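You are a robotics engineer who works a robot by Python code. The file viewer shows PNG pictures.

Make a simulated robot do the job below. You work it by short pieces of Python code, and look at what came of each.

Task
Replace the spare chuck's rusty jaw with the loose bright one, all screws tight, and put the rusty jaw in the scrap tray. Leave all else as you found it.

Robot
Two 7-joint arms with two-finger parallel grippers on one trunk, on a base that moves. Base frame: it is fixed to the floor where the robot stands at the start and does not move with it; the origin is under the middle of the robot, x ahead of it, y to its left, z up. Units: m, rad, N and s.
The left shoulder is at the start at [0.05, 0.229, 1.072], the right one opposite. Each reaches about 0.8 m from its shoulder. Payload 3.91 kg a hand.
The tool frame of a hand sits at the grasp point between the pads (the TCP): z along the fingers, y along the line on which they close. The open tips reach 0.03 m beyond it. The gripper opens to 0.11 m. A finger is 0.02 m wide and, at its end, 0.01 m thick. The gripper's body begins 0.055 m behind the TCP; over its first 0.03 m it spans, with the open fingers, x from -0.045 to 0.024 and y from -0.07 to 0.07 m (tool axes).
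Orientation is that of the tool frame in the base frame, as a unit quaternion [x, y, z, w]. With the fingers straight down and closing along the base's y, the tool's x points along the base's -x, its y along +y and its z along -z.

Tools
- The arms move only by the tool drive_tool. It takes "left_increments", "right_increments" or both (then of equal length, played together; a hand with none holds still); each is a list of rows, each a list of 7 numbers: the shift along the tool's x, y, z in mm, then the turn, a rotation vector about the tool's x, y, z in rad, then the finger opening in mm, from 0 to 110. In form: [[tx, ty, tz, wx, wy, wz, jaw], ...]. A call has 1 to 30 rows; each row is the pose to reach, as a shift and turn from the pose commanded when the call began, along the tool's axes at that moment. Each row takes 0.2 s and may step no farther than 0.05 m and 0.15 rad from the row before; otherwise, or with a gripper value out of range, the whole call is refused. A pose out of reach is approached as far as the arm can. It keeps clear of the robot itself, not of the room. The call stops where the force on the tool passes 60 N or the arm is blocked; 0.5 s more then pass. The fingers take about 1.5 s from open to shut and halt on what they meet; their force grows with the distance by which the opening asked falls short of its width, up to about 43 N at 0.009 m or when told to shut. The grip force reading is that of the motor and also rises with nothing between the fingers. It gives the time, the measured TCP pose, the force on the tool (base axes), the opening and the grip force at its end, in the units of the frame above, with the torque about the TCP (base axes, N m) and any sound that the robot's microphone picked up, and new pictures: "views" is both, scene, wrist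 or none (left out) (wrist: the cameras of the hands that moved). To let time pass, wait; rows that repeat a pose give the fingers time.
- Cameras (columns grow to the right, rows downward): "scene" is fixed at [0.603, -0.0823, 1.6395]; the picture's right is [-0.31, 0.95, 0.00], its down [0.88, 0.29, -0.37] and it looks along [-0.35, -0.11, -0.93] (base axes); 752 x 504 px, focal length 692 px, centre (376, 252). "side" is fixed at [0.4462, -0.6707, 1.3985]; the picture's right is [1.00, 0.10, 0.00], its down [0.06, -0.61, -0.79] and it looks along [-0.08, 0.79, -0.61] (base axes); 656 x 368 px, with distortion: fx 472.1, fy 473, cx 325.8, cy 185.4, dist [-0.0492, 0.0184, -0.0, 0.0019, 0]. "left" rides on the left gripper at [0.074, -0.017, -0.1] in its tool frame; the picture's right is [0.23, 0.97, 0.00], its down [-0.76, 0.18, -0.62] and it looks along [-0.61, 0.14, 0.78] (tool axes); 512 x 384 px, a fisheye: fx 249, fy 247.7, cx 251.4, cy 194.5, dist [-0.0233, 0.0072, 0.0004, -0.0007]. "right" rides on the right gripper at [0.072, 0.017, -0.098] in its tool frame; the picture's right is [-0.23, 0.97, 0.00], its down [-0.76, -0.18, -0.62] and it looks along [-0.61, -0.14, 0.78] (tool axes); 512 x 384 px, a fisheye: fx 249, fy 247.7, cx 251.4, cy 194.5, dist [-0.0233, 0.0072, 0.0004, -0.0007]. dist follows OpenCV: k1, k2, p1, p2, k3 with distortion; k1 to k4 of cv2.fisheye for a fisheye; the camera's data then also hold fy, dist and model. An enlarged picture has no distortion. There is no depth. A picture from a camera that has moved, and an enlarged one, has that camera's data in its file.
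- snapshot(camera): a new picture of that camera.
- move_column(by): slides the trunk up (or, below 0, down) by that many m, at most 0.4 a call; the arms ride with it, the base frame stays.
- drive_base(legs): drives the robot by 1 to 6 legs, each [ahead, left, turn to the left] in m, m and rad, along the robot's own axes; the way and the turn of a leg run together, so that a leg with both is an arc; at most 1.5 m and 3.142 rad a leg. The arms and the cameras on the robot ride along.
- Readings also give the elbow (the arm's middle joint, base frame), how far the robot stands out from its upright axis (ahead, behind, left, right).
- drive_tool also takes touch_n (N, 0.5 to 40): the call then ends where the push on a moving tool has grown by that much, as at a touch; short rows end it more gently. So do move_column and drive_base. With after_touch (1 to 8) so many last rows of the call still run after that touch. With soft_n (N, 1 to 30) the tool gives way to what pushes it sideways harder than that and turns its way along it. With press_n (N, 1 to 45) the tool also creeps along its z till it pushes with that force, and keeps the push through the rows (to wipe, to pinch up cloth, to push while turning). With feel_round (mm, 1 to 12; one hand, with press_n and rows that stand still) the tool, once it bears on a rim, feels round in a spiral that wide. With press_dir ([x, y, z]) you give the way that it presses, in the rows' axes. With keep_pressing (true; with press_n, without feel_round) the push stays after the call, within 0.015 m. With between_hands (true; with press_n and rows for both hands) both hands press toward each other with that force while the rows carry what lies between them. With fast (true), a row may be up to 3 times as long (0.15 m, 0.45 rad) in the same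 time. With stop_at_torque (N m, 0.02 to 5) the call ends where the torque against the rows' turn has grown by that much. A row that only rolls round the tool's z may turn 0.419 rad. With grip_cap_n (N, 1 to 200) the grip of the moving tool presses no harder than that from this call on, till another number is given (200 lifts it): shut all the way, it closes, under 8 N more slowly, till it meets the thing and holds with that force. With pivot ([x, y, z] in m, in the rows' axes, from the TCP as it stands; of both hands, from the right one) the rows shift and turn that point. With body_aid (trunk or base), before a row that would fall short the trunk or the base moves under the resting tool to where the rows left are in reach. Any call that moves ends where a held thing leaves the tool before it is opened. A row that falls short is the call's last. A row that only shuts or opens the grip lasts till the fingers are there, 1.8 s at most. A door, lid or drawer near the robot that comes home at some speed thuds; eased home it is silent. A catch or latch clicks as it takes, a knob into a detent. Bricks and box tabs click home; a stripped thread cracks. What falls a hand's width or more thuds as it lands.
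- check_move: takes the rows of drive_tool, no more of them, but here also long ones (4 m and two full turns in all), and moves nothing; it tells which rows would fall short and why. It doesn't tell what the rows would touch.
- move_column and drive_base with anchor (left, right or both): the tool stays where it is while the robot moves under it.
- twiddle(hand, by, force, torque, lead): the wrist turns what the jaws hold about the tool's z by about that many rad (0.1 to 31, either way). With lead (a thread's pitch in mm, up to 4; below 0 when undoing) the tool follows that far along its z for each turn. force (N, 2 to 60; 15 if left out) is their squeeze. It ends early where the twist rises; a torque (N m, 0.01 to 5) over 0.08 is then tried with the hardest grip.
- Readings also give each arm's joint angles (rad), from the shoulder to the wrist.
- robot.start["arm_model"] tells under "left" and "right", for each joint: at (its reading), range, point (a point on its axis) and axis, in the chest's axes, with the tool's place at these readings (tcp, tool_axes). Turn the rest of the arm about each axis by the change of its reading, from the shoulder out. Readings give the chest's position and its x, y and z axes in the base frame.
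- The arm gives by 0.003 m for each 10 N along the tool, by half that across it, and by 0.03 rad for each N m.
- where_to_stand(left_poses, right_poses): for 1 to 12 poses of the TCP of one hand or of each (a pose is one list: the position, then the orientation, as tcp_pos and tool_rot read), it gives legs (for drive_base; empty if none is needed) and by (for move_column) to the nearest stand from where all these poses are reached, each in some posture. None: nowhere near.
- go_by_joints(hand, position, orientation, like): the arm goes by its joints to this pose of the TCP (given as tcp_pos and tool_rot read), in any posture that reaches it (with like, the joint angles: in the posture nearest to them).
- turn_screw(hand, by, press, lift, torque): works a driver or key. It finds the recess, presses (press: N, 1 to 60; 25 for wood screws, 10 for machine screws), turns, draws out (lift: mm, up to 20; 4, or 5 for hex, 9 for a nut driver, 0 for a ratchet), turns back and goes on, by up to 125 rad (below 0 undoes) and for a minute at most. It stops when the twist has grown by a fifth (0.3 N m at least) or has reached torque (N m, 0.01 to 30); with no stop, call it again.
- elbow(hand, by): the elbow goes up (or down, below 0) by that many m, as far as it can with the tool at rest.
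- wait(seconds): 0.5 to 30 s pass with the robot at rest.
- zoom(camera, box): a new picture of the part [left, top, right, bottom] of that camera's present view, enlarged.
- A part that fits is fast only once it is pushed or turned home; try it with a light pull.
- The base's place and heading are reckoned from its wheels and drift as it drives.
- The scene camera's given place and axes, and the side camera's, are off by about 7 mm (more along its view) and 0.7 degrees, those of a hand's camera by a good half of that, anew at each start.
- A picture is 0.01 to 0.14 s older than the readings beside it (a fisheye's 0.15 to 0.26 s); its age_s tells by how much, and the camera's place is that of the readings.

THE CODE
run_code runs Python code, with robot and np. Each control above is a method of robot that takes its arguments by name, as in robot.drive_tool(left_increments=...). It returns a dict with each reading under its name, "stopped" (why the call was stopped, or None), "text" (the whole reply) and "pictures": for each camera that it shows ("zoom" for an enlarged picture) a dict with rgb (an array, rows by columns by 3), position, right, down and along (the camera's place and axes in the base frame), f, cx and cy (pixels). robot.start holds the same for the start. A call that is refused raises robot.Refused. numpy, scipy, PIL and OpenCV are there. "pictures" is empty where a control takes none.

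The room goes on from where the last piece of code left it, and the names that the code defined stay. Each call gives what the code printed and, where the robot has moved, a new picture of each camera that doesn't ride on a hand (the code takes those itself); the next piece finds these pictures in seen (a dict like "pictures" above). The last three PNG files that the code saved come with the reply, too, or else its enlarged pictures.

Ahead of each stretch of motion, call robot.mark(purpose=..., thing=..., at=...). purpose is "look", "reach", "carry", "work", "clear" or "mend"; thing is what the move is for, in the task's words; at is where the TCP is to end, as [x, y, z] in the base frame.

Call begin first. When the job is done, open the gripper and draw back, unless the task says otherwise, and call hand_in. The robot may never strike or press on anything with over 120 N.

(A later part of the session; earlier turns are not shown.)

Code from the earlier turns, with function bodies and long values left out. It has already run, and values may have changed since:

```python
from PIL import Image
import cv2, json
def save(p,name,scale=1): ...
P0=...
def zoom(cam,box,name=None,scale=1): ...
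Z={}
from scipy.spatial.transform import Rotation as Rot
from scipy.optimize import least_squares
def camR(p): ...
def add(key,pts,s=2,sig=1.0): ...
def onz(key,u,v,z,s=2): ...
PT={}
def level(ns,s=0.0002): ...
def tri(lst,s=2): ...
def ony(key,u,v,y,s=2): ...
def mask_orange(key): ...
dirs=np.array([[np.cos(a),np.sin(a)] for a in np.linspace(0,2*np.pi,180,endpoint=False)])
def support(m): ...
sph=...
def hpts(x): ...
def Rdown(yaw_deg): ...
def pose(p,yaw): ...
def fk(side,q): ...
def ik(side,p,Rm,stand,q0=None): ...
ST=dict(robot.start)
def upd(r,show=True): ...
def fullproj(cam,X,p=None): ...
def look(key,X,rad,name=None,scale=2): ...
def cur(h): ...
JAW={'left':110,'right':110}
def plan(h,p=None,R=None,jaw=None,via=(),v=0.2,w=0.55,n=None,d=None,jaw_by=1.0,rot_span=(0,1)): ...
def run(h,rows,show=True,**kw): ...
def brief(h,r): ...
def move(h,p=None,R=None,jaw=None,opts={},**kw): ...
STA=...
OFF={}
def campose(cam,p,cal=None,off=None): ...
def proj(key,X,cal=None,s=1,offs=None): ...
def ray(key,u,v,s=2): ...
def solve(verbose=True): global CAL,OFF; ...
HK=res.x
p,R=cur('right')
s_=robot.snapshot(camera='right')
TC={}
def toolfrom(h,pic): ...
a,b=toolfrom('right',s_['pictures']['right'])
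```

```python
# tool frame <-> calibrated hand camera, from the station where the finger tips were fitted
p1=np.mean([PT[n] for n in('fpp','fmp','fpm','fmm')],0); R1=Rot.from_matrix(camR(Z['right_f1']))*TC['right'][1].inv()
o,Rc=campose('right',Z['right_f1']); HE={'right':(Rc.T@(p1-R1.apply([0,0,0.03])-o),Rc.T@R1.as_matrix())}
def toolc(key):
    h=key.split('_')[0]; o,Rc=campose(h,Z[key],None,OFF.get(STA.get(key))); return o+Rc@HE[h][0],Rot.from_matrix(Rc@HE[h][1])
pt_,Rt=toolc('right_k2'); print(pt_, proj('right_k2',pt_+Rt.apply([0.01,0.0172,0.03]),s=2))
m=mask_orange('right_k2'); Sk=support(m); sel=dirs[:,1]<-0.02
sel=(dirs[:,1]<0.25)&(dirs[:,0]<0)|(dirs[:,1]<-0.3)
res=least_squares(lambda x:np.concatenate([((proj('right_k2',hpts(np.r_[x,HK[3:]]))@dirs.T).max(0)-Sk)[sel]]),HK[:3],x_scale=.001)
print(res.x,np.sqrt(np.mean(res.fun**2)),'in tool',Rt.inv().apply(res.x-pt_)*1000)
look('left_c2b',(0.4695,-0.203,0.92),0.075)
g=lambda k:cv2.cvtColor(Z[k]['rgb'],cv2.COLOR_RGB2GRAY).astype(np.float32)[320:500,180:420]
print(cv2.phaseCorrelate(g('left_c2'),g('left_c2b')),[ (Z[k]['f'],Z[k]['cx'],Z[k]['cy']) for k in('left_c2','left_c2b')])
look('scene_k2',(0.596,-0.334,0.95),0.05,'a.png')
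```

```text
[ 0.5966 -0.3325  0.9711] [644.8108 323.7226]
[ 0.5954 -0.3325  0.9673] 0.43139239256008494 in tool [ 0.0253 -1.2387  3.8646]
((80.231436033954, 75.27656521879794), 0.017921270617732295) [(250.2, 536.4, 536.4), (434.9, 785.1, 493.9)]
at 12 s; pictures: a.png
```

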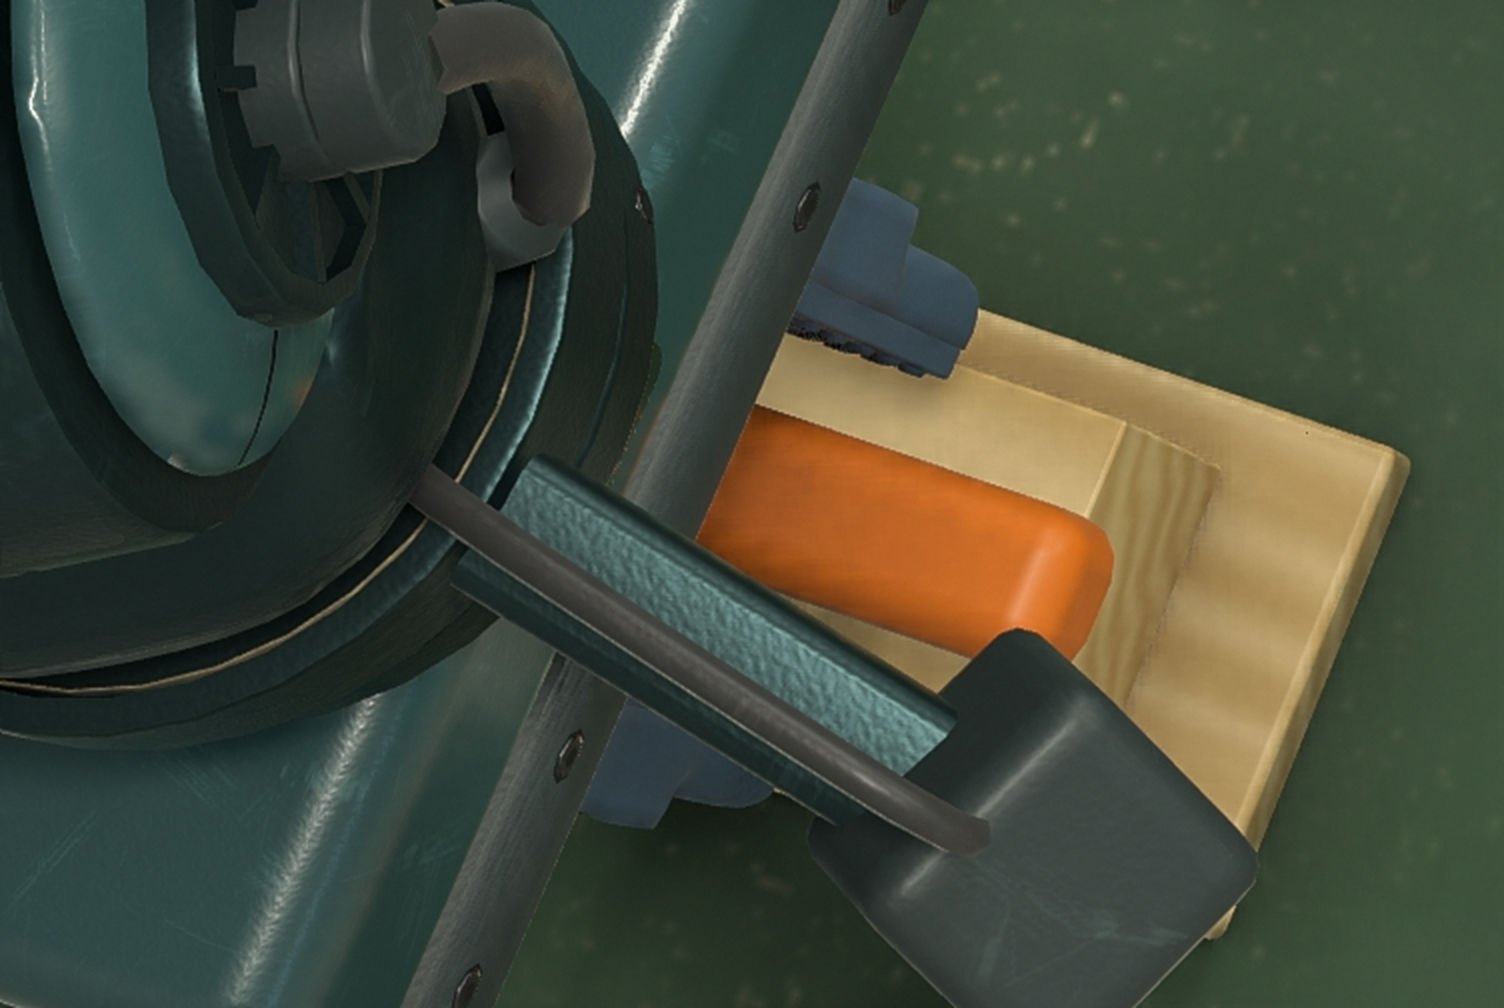

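```python
print(tri([('scene_k2',947,379),('left_k2',629,404)]), pt_+Rt.apply([0.01,-0.0172,0.03]))
run('right',[[0,-1.0,0,0,0,0,22],[0,-1.0,0,0,0,0,0]])
KEY_GRIP=(cur('right'))
look('right_g0',(0.596,-0.334,0.96),0.05)
robot.mark(purpose='carry',thing='hex key',at=[0.4205,-0.2212,1.04])
move('right',d=(0,0,0.09),v=0.09)
look('side_k3',(0.596,-0.334,0.99),0.05,'a.png'); look('left_k3',(0.596,-0.334,0.99),0.06,'b.png'); look('scene_k3',(0.596,-0.334,0.97),0.05,'c.png')
```

```text
(array([ 0.5791, -0.3236,  0.9427]), array([0.01, 0.01])) [ 0.5792 -0.3226  0.9413]
right t 12.6 pos [ 0.5951 -0.3346  0.9705] yaw 90.0 z [-0.0071 -0.0014 -1.    ] F [-0.6, 0.4, 0.3] T [0.0, 0.01, 0.0] w 0.0154 gf 43.2 q [1.824, 0.545, -1.948, 1.389, -1.307, 1.382, -1.061] elbow [0.3295, -0.4608, 1.2134] stopped None
  >> right joints allow a turn about the tool's z of: [4.189, -1.92]
right t 14.3 pos [ 0.5956 -0.3358  1.0608] yaw 90.0 z [-0.0071 -0.0014 -1.    ] F [0.2, -0.4, 0.3] T [-0.03, 0.0, -0.01] w 0.0154 gf 42.9 q [1.963, 0.531, -1.894, 1.332, -1.215, 1.55, -1.098] elbow [0.3213, -0.4538, 1.2524] stopped None
  >> right joints allow a turn about the tool's z of: [4.363, -1.92]
at 14 s; pictures: scene, side, a.png, b.png, c.png
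```

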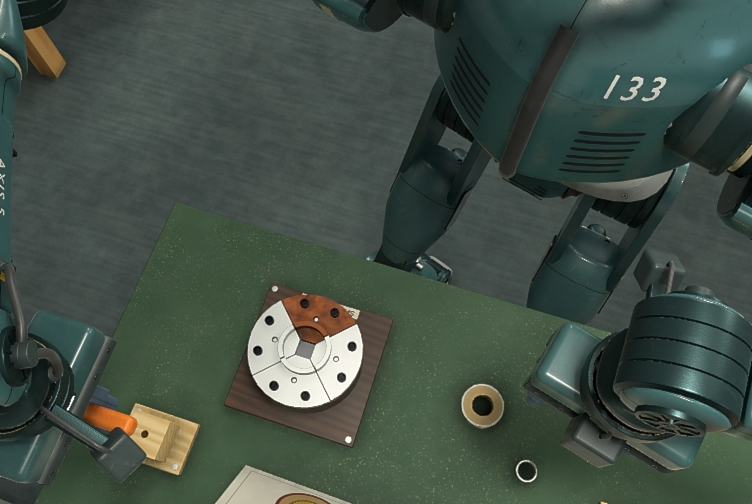

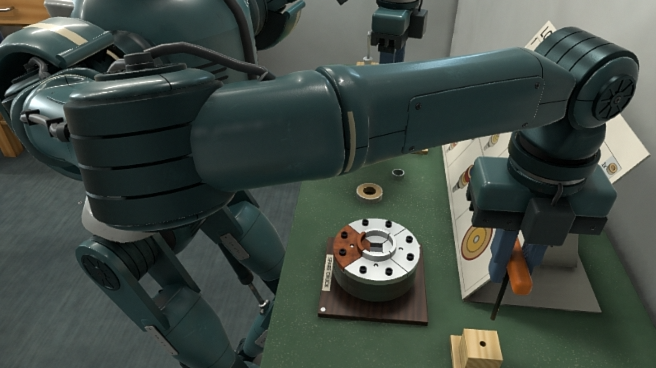

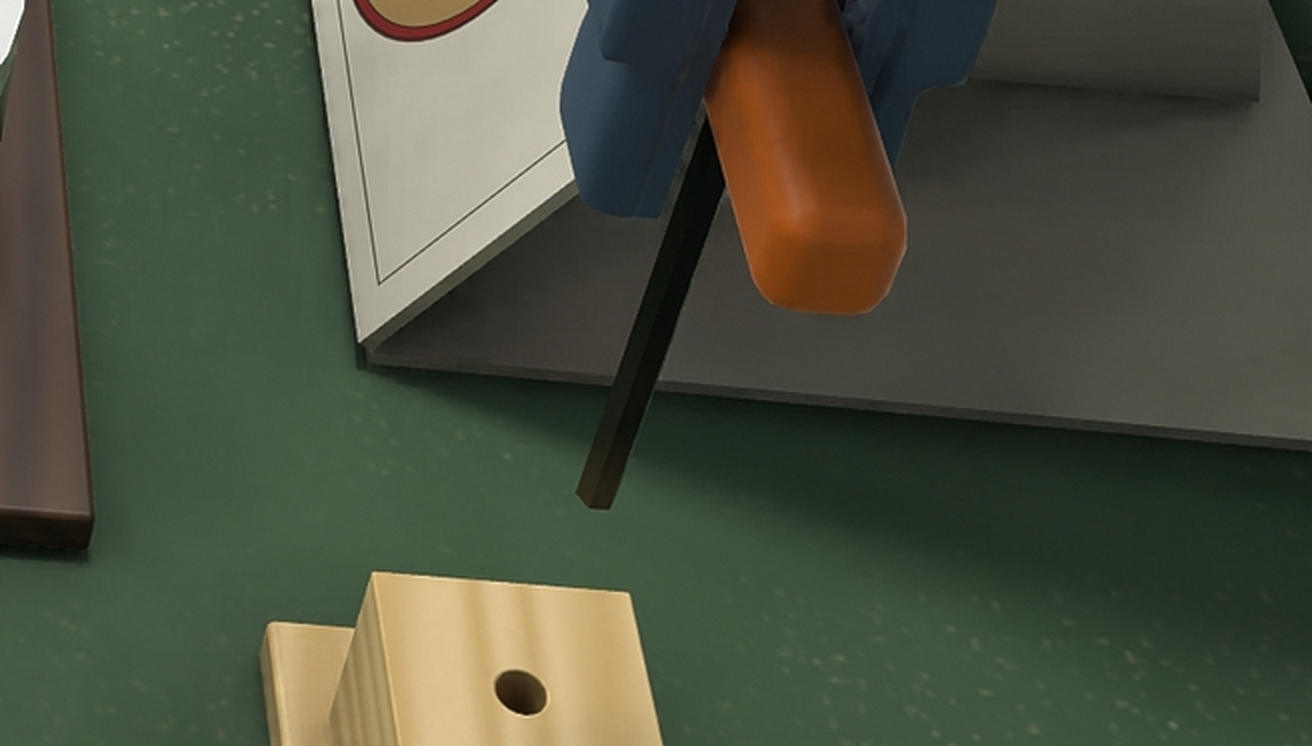

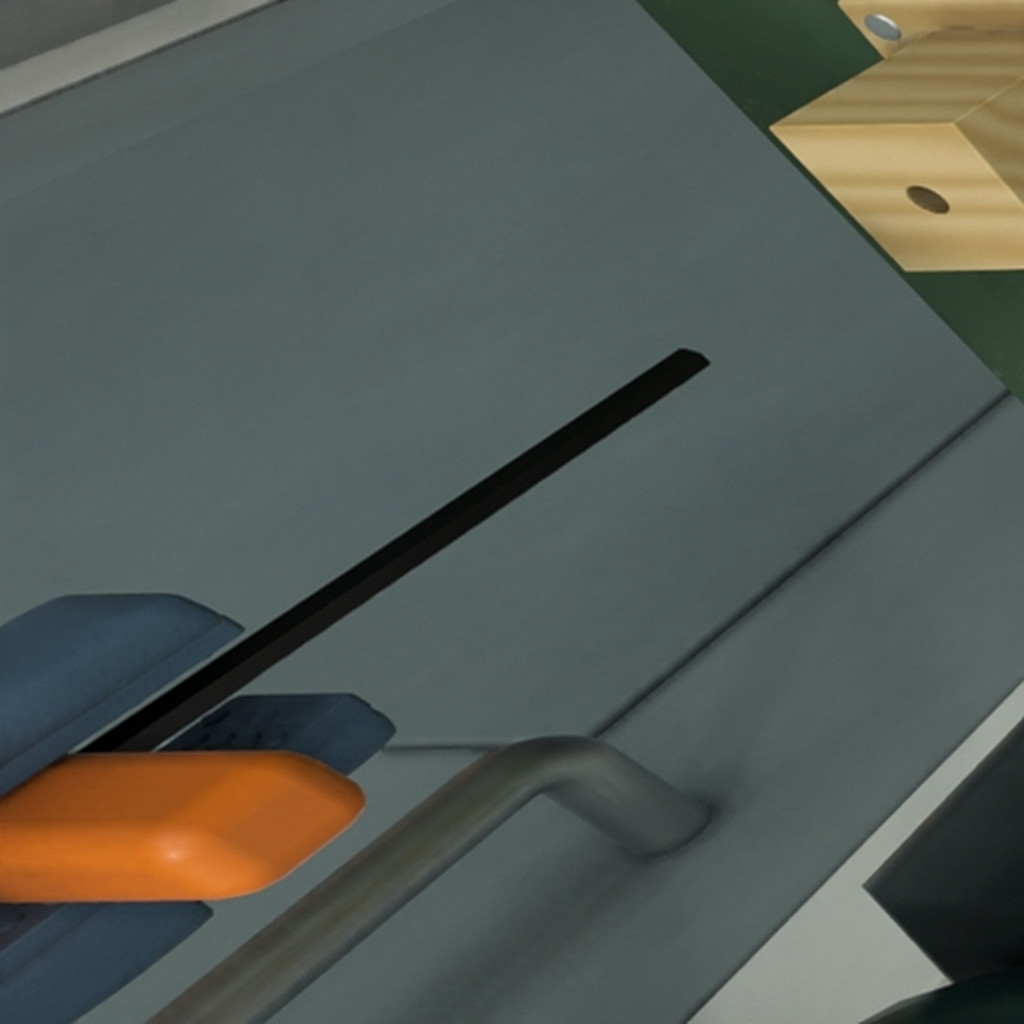

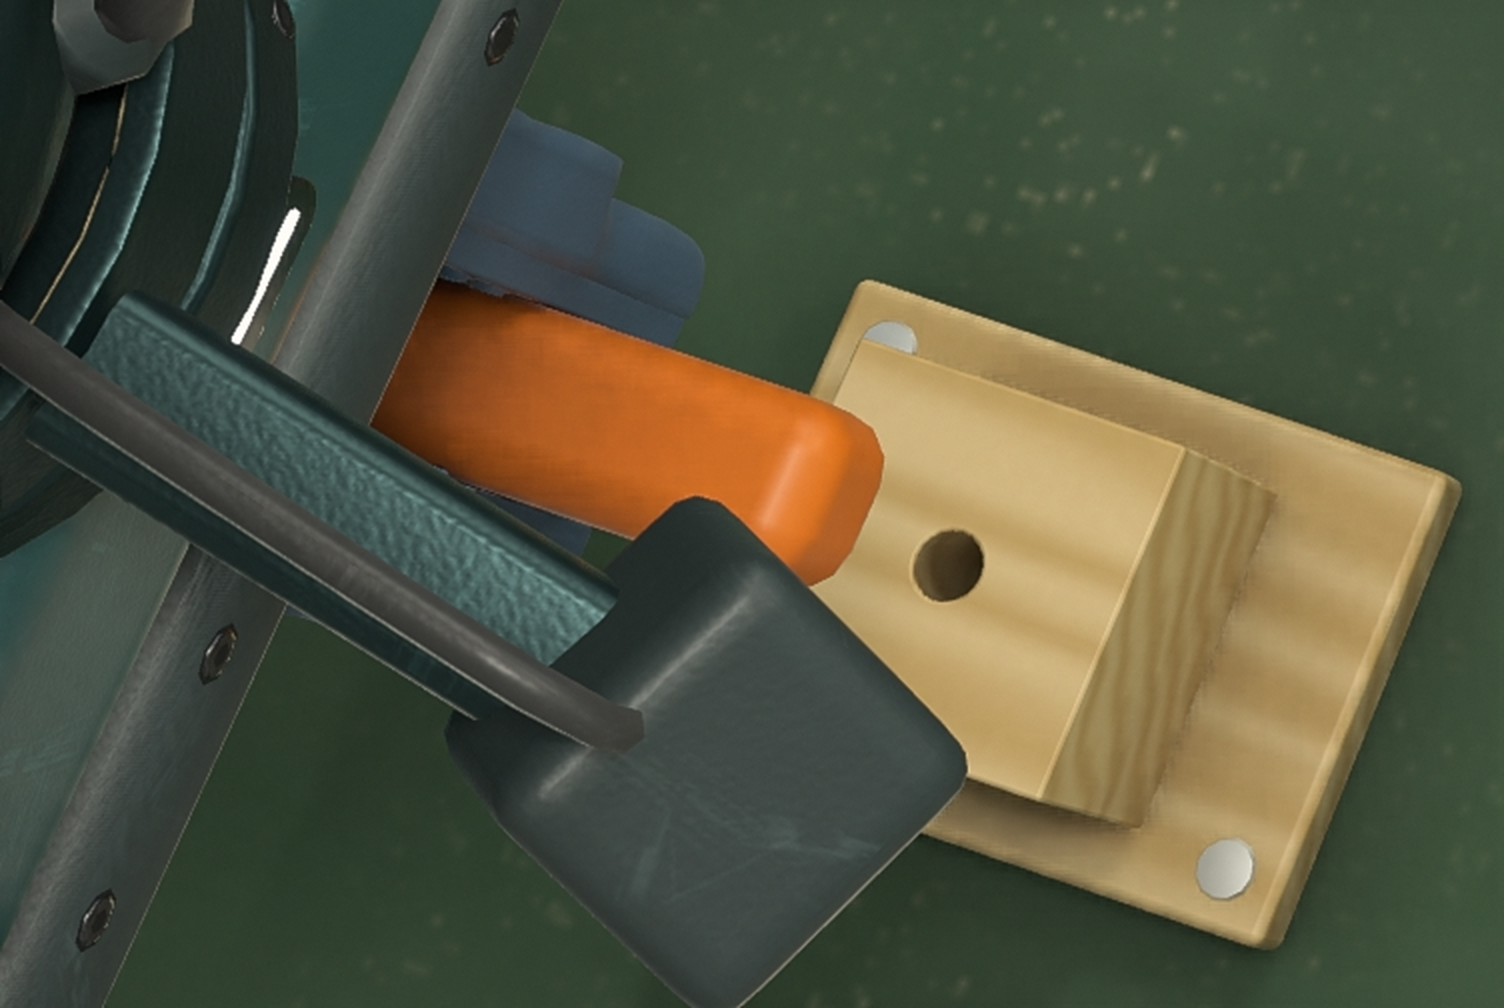

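```python
def fix(key,pts,also=(),s=2,more={}):
    st=key
    for k in (key,*also,*more): STA[k]=st
    D={key:pts,**more}
    def f(x,pr=1): return np.concatenate([((proj(k,np.array([PT[n] for n in P]),offs={st:x})-np.array(list(P.values()))/s)/0.7).ravel() for k,P in D.items()]+[pr*x/([.0012]*3+[.002]*3)])
    r=least_squares(f,np.zeros(6),x_scale=.001); OFF[st]=r.x; print('fix',key,r.x,'res',(r.fun[:-6]*0.7).round(1))
fix('left_k3',dict(kmm=(770,128),kmp=(957,123),kpm=(904,271),kh=(927,199),ks0=(882,27)))
tip,e=tri([('side_k3',597,495),('left_k3',689,361)]); p,R=cur('right'); pc,Rc=p,R
print(tip,e,R.inv().apply(tip-p))
KL=0.0
for k in(1,):
    look('right_g1',p,0.05); pc,Rc=toolc('right_g1'); print(pc,Rc.inv().apply(tip-pc))
```

```text
fix left_k3 [ 0.0003 -0.0011  0.0006 -0.0004  0.0006  0.0016] res [ 0.6 -0.4 -2.1  0.2  1.3 -0.3  0.5  0.4 -0.3  0.2]
[ 0.5962 -0.3353  0.9618] [0.18 0.18] [0.0006 0.0013 0.099 ]
[ 0.5949 -0.3338  1.0617] [-0.0015  0.0019  0.0999]
at 14 s; pictures: 071_zoom.png
```

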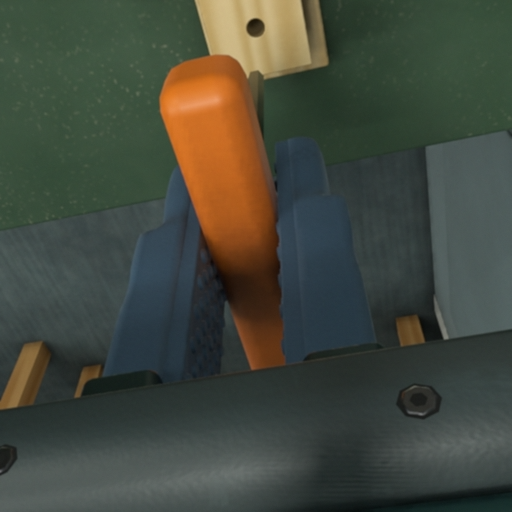

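```python
from scipy.ndimage import map_coordinates, gaussian_filter1d
def shaft_pts(key,X0,ts,d=(0,0,1),rad=0.0028,win=0.0018):
    im=Z[key]['rgb'].astype(float).mean(2); d=np.array(d,float); o,_=campose(key.split('_')[0],Z[key]); out=[]
    for t in ts:
        X=X0+d*t; n=np.cross(d,X-o); n/=np.linalg.norm(n); s=np.linspace(-0.007,0.007,281)
        prof=np.mean([map_coordinates(im,(proj(key,X+d*e+s[:,None]*n)-0.5).T[::-1],order=1,mode='nearest') for e in(-.0005,0,.0005)],0)
        g=gaussian_filter1d(prof,2,order=1)
        a=np.abs(s+rad)<win; b=np.abs(s-rad)<win
        sa=s[a][np.argmin(g[a])]; sb=s[b][np.argmax(g[b])]; out.append((t,(sa+sb)/2,sb-sa,*n))
    return np.array(out)
def shaft(keys,X0,ts,**kw):
    D=[]
    for k in keys:
        a=shaft_pts(k,X0,ts,**kw); a=a[np.abs(a[:,2]-np.median(a[:,2]))<0.0003]; print(k,len(a),'w',np.median(a[:,2]).round(5),'line',np.polyfit(a[:,0],a[:,1],1)); D.append(a)
    D=np.vstack(D); A=np.column_stack([D[:,3:5],D[:,3:5]*D[:,:1]])
    x=least_squares(lambda x:(A@x-D[:,1])/1e-4,np.zeros(4),loss='soft_l1').x
    return X0+[x[0],x[1],0],x[2:]
print(shaft(['side_k3','left_k3'],tip,np.arange(0.003,0.058,0.002)))
```

```text
side_k3 27 w 0.005 line [0.0058 0.0004]
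left_k3 28 w 0.00495 line [-0.0011  0.0001]
(array([ 0.5961, -0.3347,  0.9618]), array([-0.0039,  0.0054]))
at 14 s; pictures: none, as the robot has not moved
```

```python
def meas(h): return np.array(ST[h+'_tcp_pos'],float),Rot.from_quat(ST[h+'_tool_rot'])
def tilt(zx,zy): return Rot.from_rotvec(np.cross([0,0,-1],[zx,zy,-1]))
CMD={'right':(np.array([0.5953,-0.3347,1.061]),tilt(-0.0028,-0.0028)*Rdown(90)),'left':(np.array([0.479,0.0495,1.081]),Rdown(164.6))}
def cur(h): return CMD[h]
def run(h,rows,show=True,**kw):
    r=robot.drive_tool(**{h+'_increments':rows},**kw); JAW[h]=rows[-1][6]; upd(r,False)
    if r['stopped'] or any(k in kw for k in('press_n','soft_n','pivot')): CMD[h]=meas(h)
    else:
        p0,R0=CMD[h]; CMD[h]=(p0+R0.apply(np.array(rows[-1][:3])/1000),R0*Rot.from_rotvec(rows[-1][3:6]))
    if show: brief(h,r); print('  cmd',CMD[h][0])
    return r
tip=np.array([0.5961,-0.3347,0.9618]); p=cur('right')[0]
tgt=p+(PT['A']+[0,0,0.007]-tip)
robot.mark(purpose='carry',thing='hex key',at=tgt.tolist())
move('right',tgt,via=[tgt+[0.02,-0.013,0.016]],v=0.13)
def views(tag,X,rad=0.03,cams=('side','left','scene')):
    for c,nm in zip(cams,'abc'): look(c+'_'+tag,X,rad,nm+'.png')
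views('A1',PT['A']+[0.008,0.008,0.008],0.035)
```

```text
right t 16.3 pos [ 0.4197 -0.2212  1.0407] yaw 90.0 z [-0.0028 -0.0028 -1.    ] F [0.4, 0.3, -0.7] T [-0.01, 0.02, 0.0] w 0.0154 gf 43.1 q [2.11, 0.668, -1.871, 2.166, -1.19, 1.389, -0.442] elbow [0.2772, -0.4801, 1.2802] stopped None
  >> right joints allow a turn about the tool's z of: [3.84, -2.618]
  cmd [ 0.4197 -0.2212  1.0407]
at 16 s; pictures: scene, side, a.png, b.png, c.png
```

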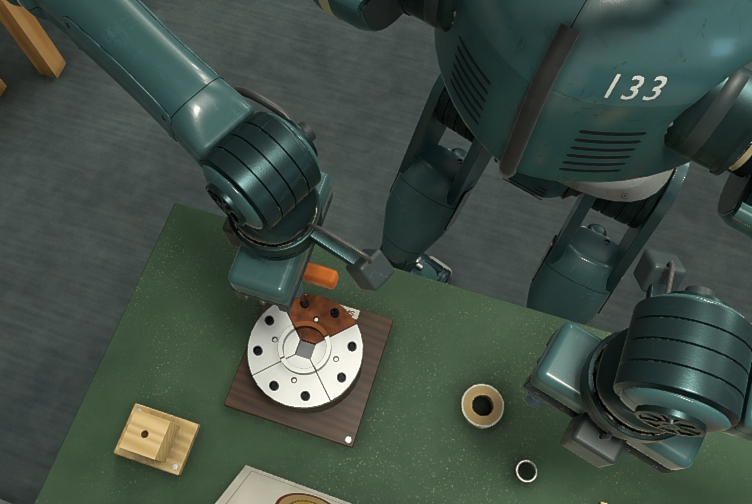

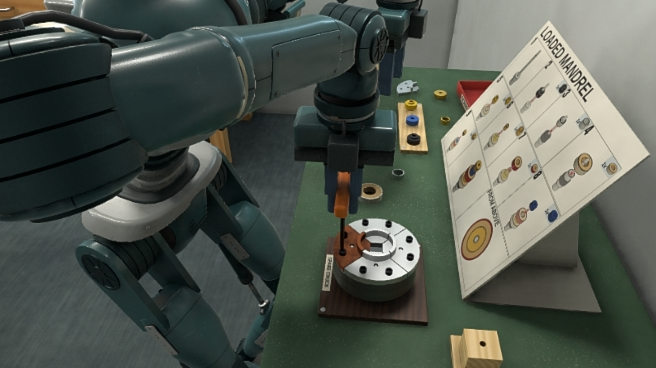

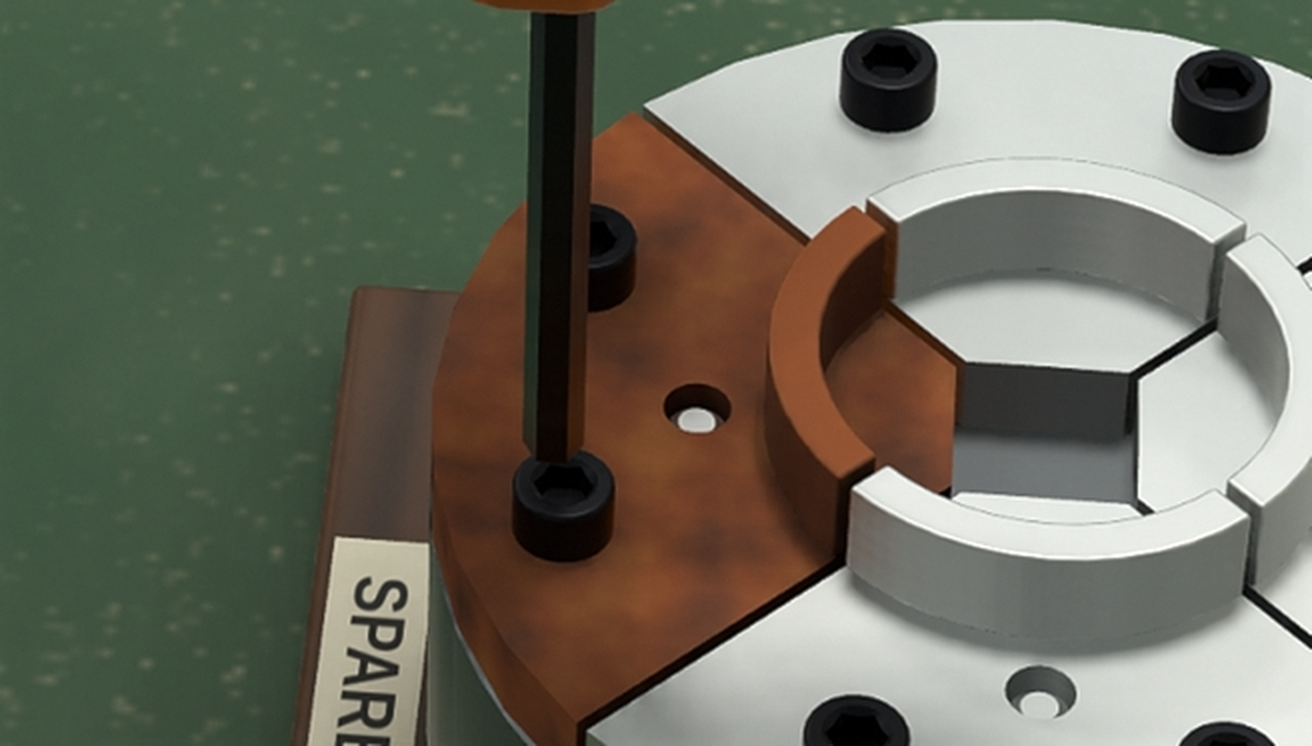

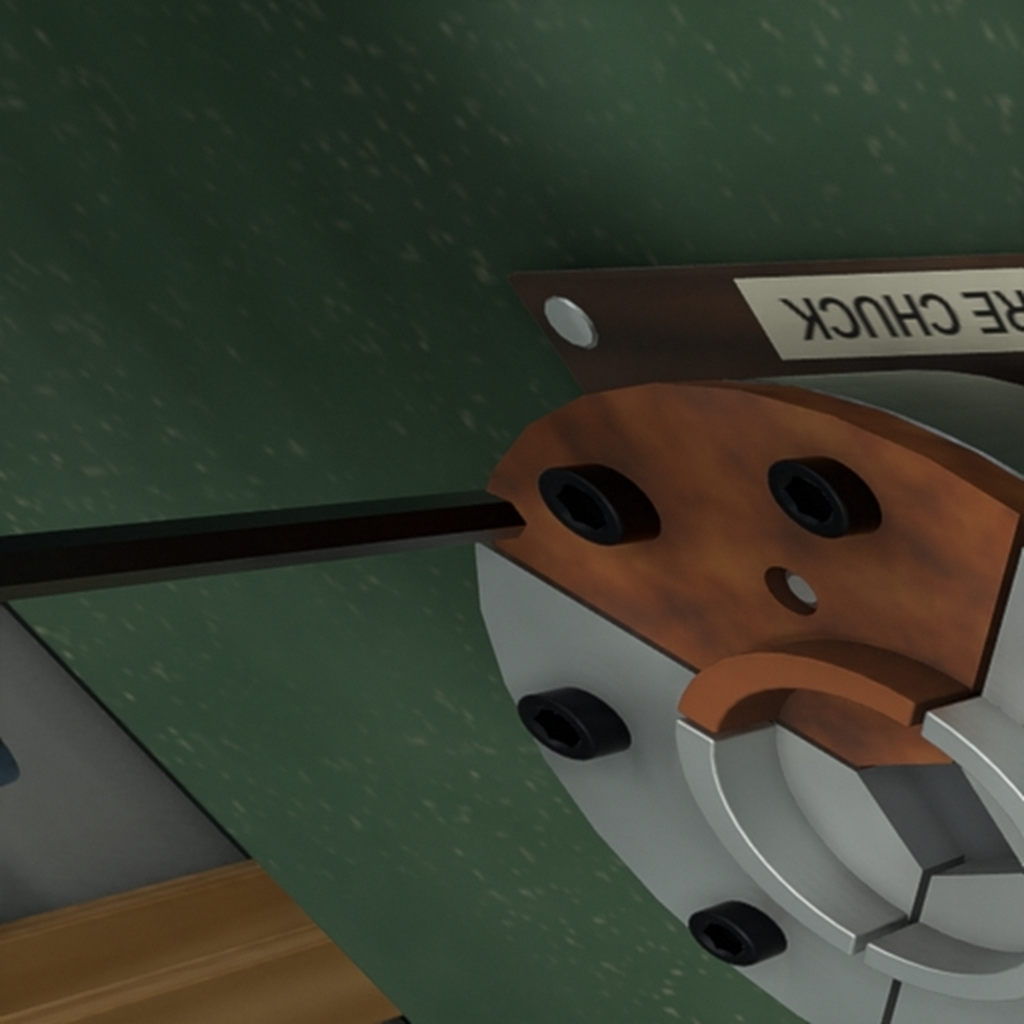

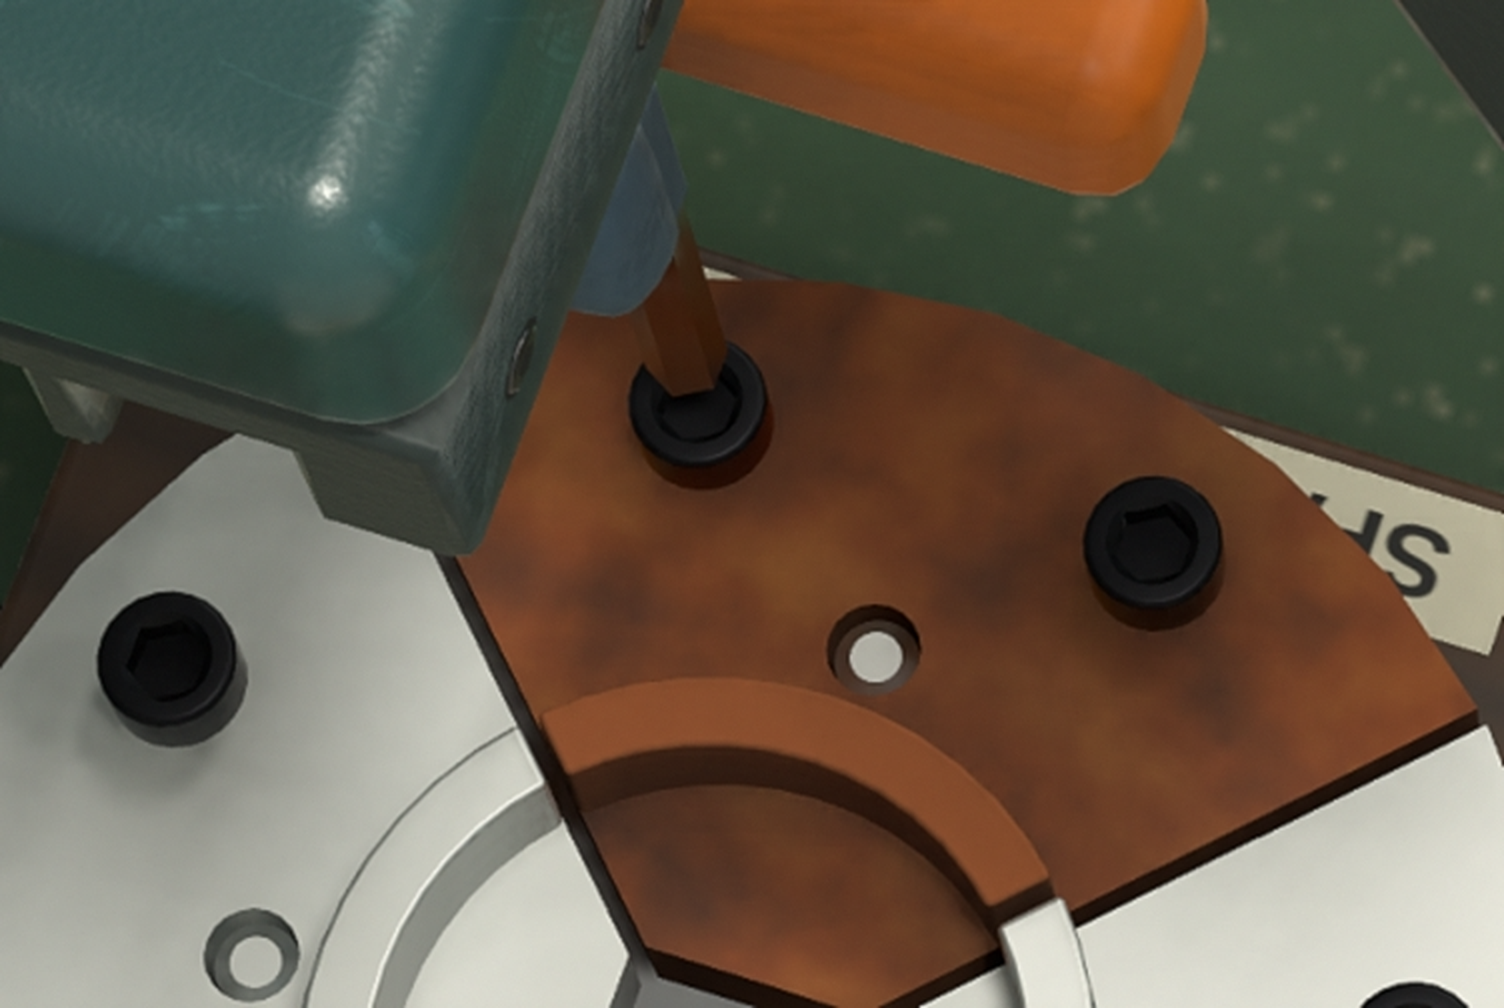

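```python
def brief(h,r):
    p,R=meas(h); M=R.as_matrix()
    print(h,'t',r['clock'],'pos',p,'yaw',round(np.degrees(np.arctan2(M[1,0],M[0,0])),1),'z',M[:,2].round(4),'F',r[h+'_ft_force'],'T',r[h+'_ft_torque'],'w',r[h+'_grip_width'],'gf',r[h+'_finger_force'],'q',r[h+'_joint angles'],'elbow',r[h+'_elbow'],'stopped',r['stopped'])
    known=('clock','left_','right_','trunk','robot x','stands','chest')
    ex=[l for l in r['text'].split('\n') if not l.startswith(known)]
    if ex: print('  >>',' | '.join(ex))
fix('left_A1',dict(A=(580,505),B=(808,497),H=(551,727),G=(720,935),pr=(791,590),bs0=(570,322)))
tip,e=tri([('side_A1',554,443),('left_A1',504,514),('scene_A1',683,354)]); a,e2=tri([('side_A1',564,485),('left_A1',580,505),('scene_A1',698,403)])
print(tip,e,a,e2,(tip-a)*1000)
```

```text
fix left_A1 [ 0.0008 -0.0015 -0.0004 -0.0006  0.0019  0.0029] res [-0.1 -0.2 -0.3  0.7  2.1 -1.2  0.1  0.8 -1.2 -0.3 -0.8  0.3]
[ 0.4201 -0.2227  0.9426] [0.79 1.02 1.03] [ 0.4207 -0.2211  0.9345] [0.03 0.11 0.08] [-0.5914 -1.5431  8.1173]
at 16 s; pictures: none, as the robot has not moved
```

```python
views('A2',PT['A']+[0.008,0.008,0.008],0.035)
def crop(key,X,half=0.016,size=640,marks=(),gam=0.7):
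    o,_=campose(key.split('_')[0],Z[key]); c=proj(key,np.array(X)); hw=np.abs(proj(key,np.array(X)+half*sph)-c).max(); k=size/2/hw
    M=np.array([[k,0,size/2-k*c[0]+0.5*k-0.5],[0,k,size/2-k*c[1]+0.5*k-0.5]])
    im=cv2.warpAffine(Z[key]['rgb'],M,(size,size),flags=cv2.INTER_CUBIC); im=(255*(im/255.)**gam).astype(np.uint8)
    for P,col in marks:
        uv=(proj(key,np.atleast_2d(P))-c)*k+size/2-0.5
        for u,v in uv: cv2.circle(im,(int(u*8),int(v*8)),8,col,-1,cv2.LINE_AA,3)
    Z[key+'_c']=dict(Z[key],rgb=im,f=Z[key]['f']*k,cx=(Z[key]['cx']-c[0])*k+size/2,cy=(Z[key]['cy']-c[1])*k+size/2)
    if key in STA: STA[key+'_c']=STA[key]
    return im
def circ(c,r,n=24): a=np.linspace(0,2*np.pi,n,endpoint=False); return np.array(c)+r*np.stack([np.cos(a),np.sin(a),0*a],1)
STA['left_A2']='left_A1'
mk=[(circ(PT['A'],0.005),(0,255,0)),(circ(PT['A']+[0,0,0.007],0.0026,12),(0,255,255))]
Image.fromarray(np.vstack([np.hstack([crop(c+'_'+t,PT['A']+[0,0,.004],0.012,500,mk) for c in('side','left','scene')]) for t in('A1','A2')])).save('d.png')
import os
for f in 'abc': os.remove(f+'.png')
```

```text
at 16 s; pictures: d.png
```

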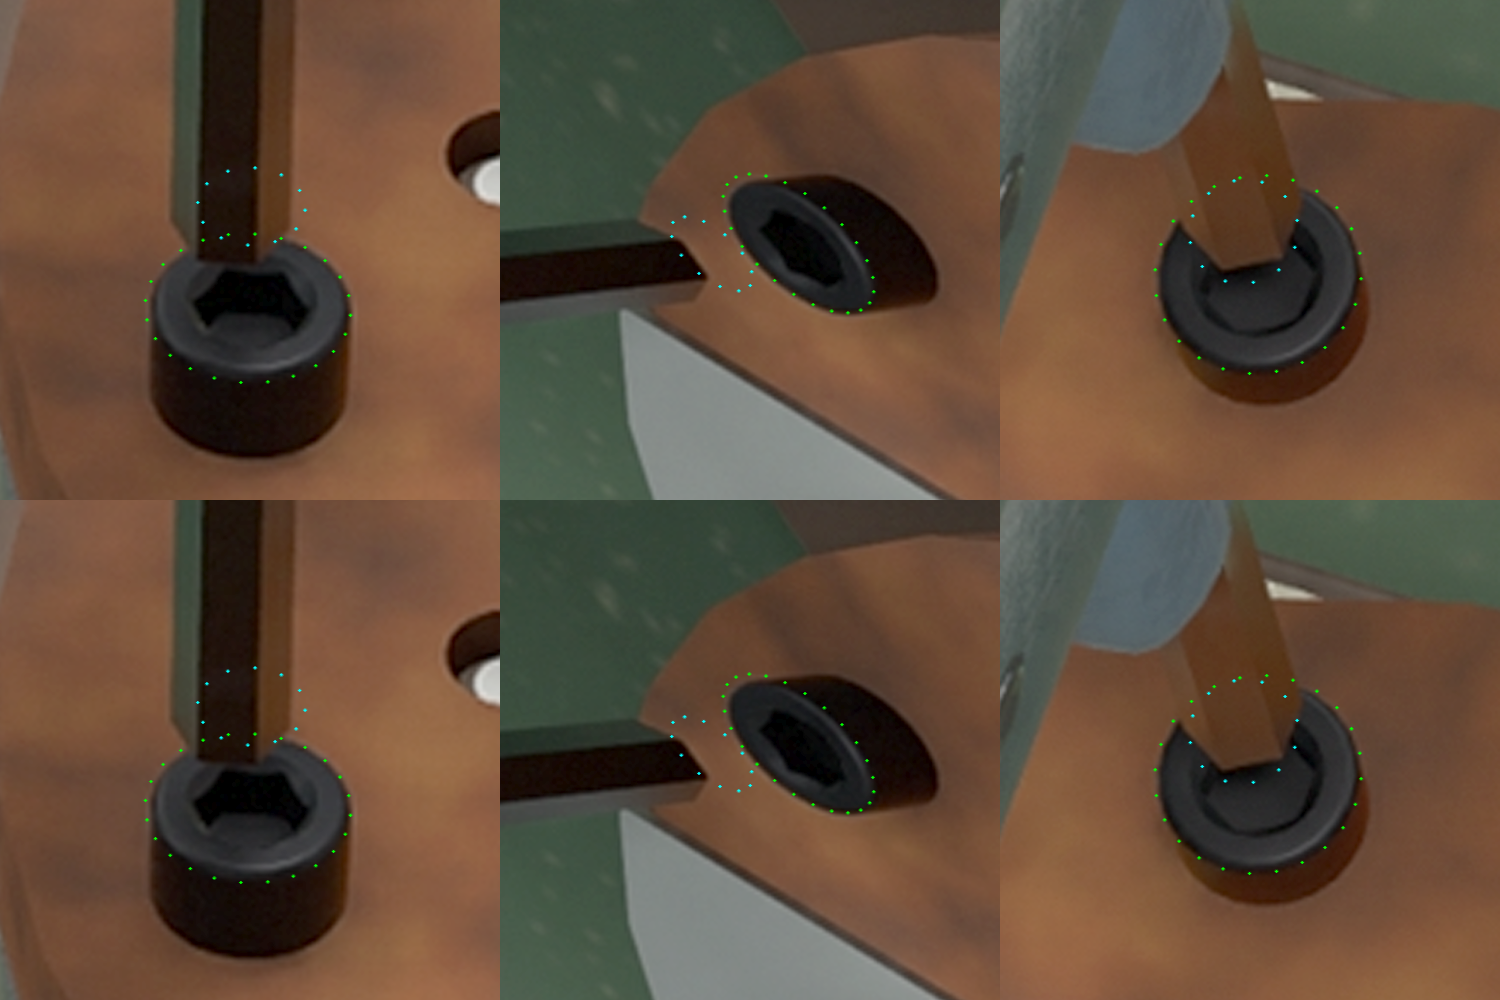

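```python
def settle(h='right',t=0.5):
    r=upd(robot.wait(seconds=t),False); brief(h,r); return r
settle()
def views(tag,X,rad=0.03,cams=('side','left','scene'),sv=False):
    for c,nm in zip(cams,'abcd'): look(c+'_'+tag,X,rad,nm+'.png' if sv else None)
def sheet(tag,X,half=0.012,mk=(),cams=('side','left','scene'),size=500,name='d.png'):
    Image.fromarray(np.hstack([crop(c+'_'+tag,X,half,size,mk) for c in cams])).save(name)
views('A3',PT['A']+[0.008,0.008,0.008],0.035); STA['left_A3']='left_A1'
sheet('A3',PT['A']+[0,0,.004],mk=mk)
```

```text
right t 16.8 pos [ 0.4185 -0.2218  1.0416] yaw 90.0 z [-0.0057 -0.0028 -1.    ] F [-0.4, 0.5, -0.7] T [-0.05, -0.02, 0.01] w 0.0154 gf 42.6 q [2.108, 0.67, -1.871, 2.166, -1.19, 1.389, -0.443] elbow [0.2793, -0.4801, 1.2795] stopped None
at 17 s; pictures: scene, side, d.png
```

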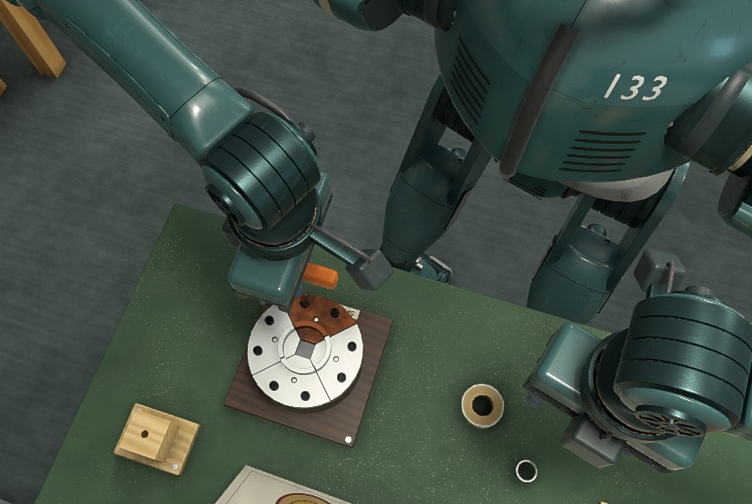

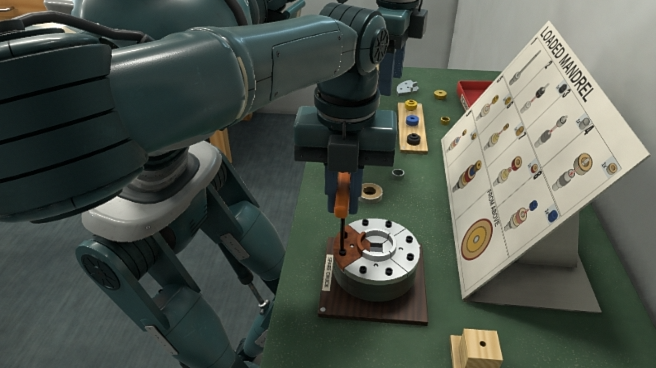

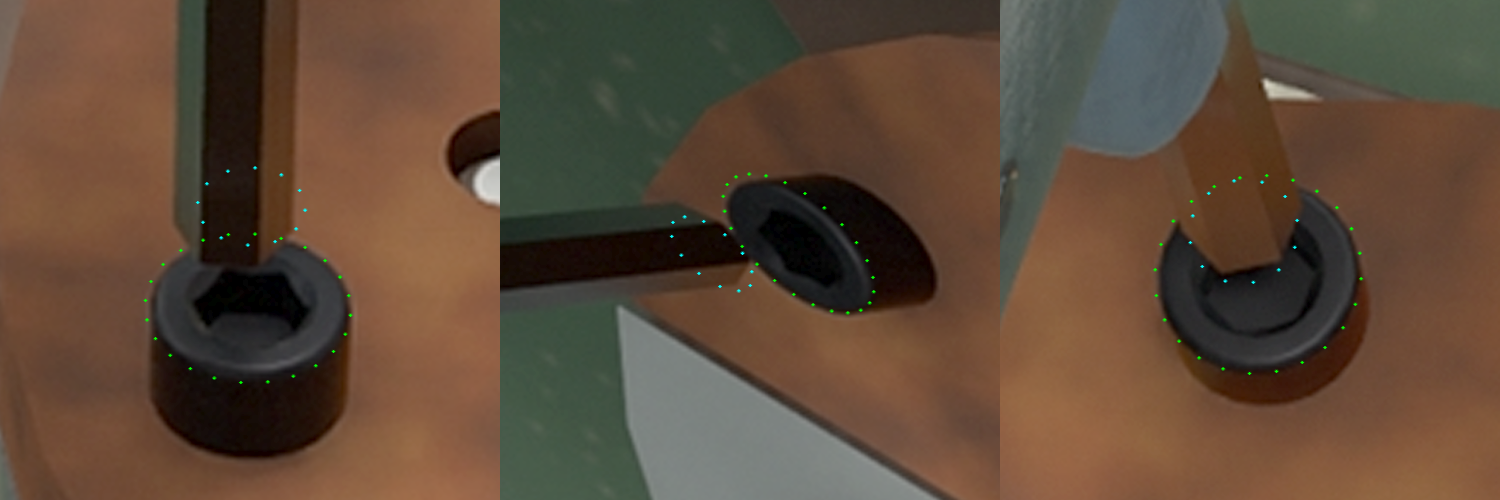

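```python
tip,e=tri([('side_A3_c',234,222),('left_A3_c',211,243),('scene_A3_c',240,216)],1); print(tip,e,(tip-PT['A'])*1000)
look('right_c3',(0.4665,-0.204,0.93),0.065,'a.png'); look('left_c3',(0.4665,-0.204,0.93),0.055,'b.png')
for k in('right_c3','left_c3'): print(k,{n:tuple(proj(k,PT[n],s=2).round().astype(int).tolist()) for n in list('ABCDEFGH')+['pr','py','px','pmy','gmm','gmp','gpp','gpm','bs0','bs1']})
```

```text
[ 0.4197 -0.2216  0.9408] [0.06 0.14 0.15] [-0.7944 -0.4624  6.2319]
right_c3 {'A': (192, 798), 'B': (147, 598), 'C': (293, 338), 'D': (531, 273), 'E': (735, 452), 'F': (724, 680), 'G': (555, 874), 'H': (374, 910), 'pr': (239, 678), 'py': (415, 399), 'px': (643, 583), 'pmy': (454, 822), 'gmm': (241, 907), 'gmp': (132, 407), 'gpp': (706, 251), 'gpm': (689, 814), 'bs0': (153, 917), 'bs1': (758, 6)}
left_c3 {'A': (350, 334), 'B': (540, 328), 'C': (804, 504), 'D': (904, 683), 'E': (848, 816), 'F': (698, 820), 'G': (469, 694), 'H': (331, 518), 'pr': (525, 404), 'py': (816, 592), 'px': (757, 757), 'pmy': (487, 601), 'gmm': (264, 362), 'gmp': (723, 345), 'gpp': (967, 788), 'gpm': (597, 798), 'bs0': (340, 181), 'bs1': (1239, 783)}
at 17 s; pictures: a.png, b.png
```

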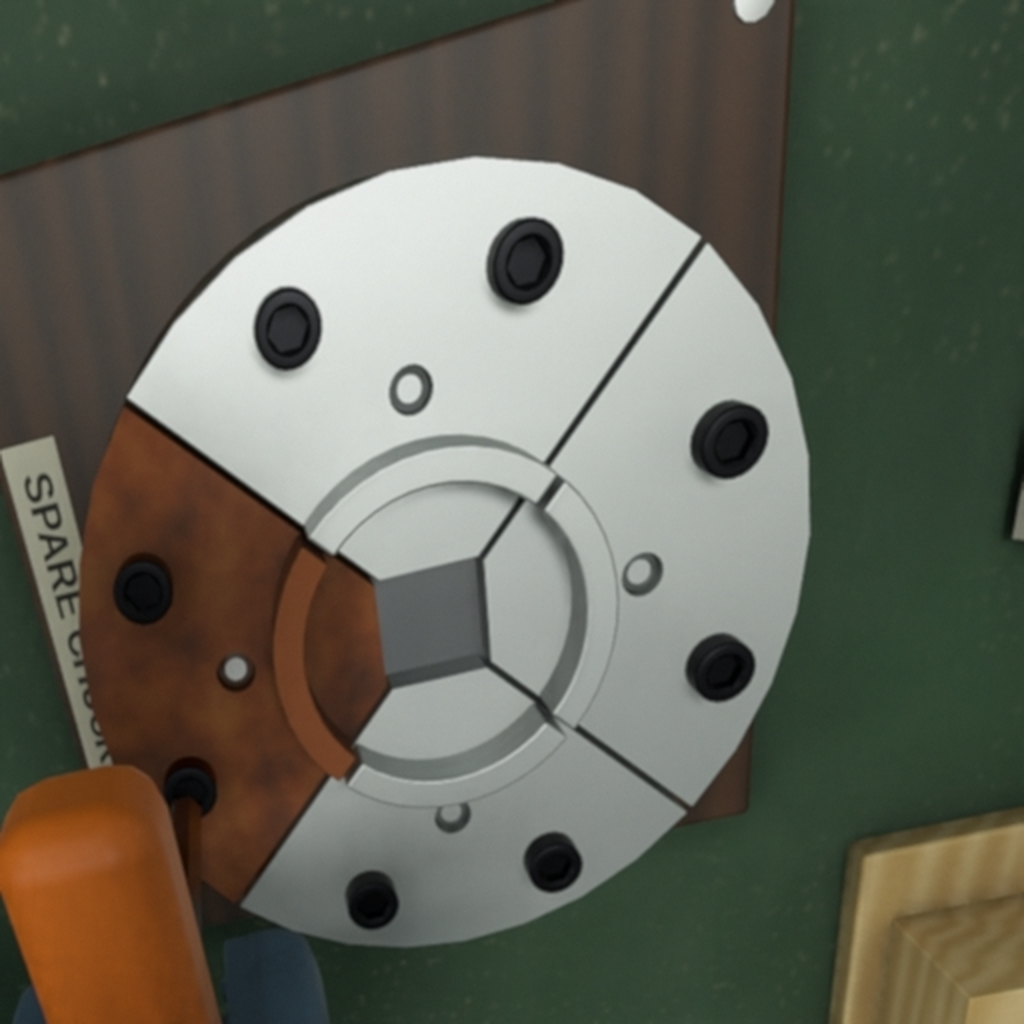

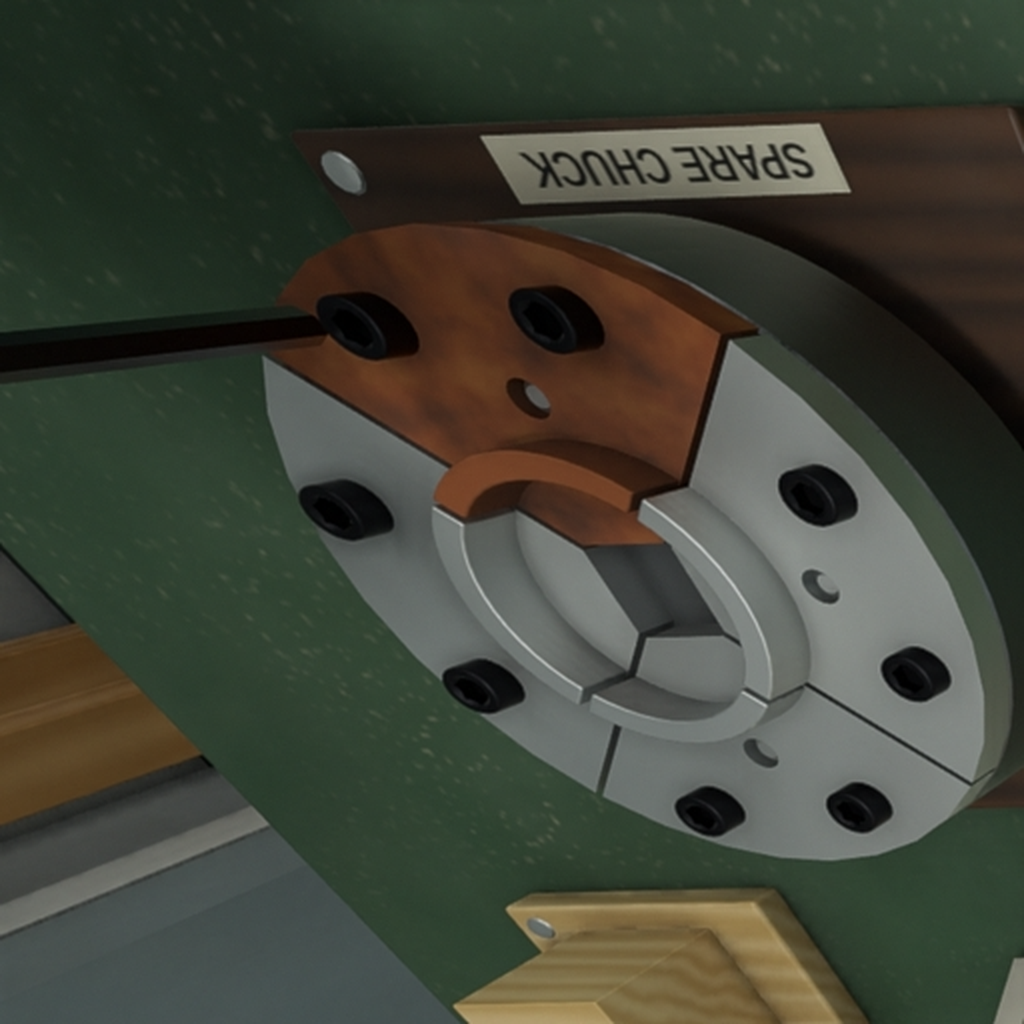

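```python
add('right_c3',dict(B=(143,591),C=(288,327),D=(528,261),E=(735,440),F=(724,670),G=(555,864),H=(373,904),pr=(236,671),py=(411,389),px=(642,573),pmy=(453,814),gmp=(127,399),gpp=(705,239),gpm=(690,808),gmm=(241,904)))
add('left_c3',dict(A=(351,326),B=(542,320),C=(808,496),D=(908,676),E=(851,810),F=(701,814),G=(472,688),H=(331,511),pr=(529,398),py=(820,586),px=(761,752),gmp=(726,338),gpp=(971,783),gpm=(600,793),bs0=(342,173),ks0=(540,927),kmm=(453,1006),kmp=(597,1002)))
STA.update(right_c3='R3',left_c3='L3')
TIPOFF=CMD['right'][1].inv().apply(tip-CMD['right'][0]); print(TIPOFF); CMD_A=CMD['right']; TIP_A=tip.copy()
robot.mark(purpose='work',thing="rusty jaw's right screw",at=(CMD['right'][0]+[0,0,-0.006]).tolist())
r=upd(robot.turn_screw(hand='right',by=-19,press=10,lift=5),False); brief('right',r); CMD['right']=meas('right')
views('A4',PT['A']+[0.008,0.008,0.008],0.035); STA['left_A4']='left_A1'
sheet('A4',PT['A']+[0,0,.004],0.016,mk=mk)
```

```text
[-0.0002  0.0003  0.1   ]
right t 73.4 pos [ 0.4204 -0.2199  1.0406] yaw -154.3 z [-0.0006 -0.0063 -1.    ] F [0.3, 0.0, -0.3] T [0.03, 0.01, 0.0] w 0.0153 gf 43.5 q [1.684, 0.688, -1.415, 2.168, -1.372, 1.714, -2.36] elbow [0.3034, -0.4932, 1.1833] stopped None
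  >> turned: -10.542
at 73 s; pictures: scene, side, d.png
```

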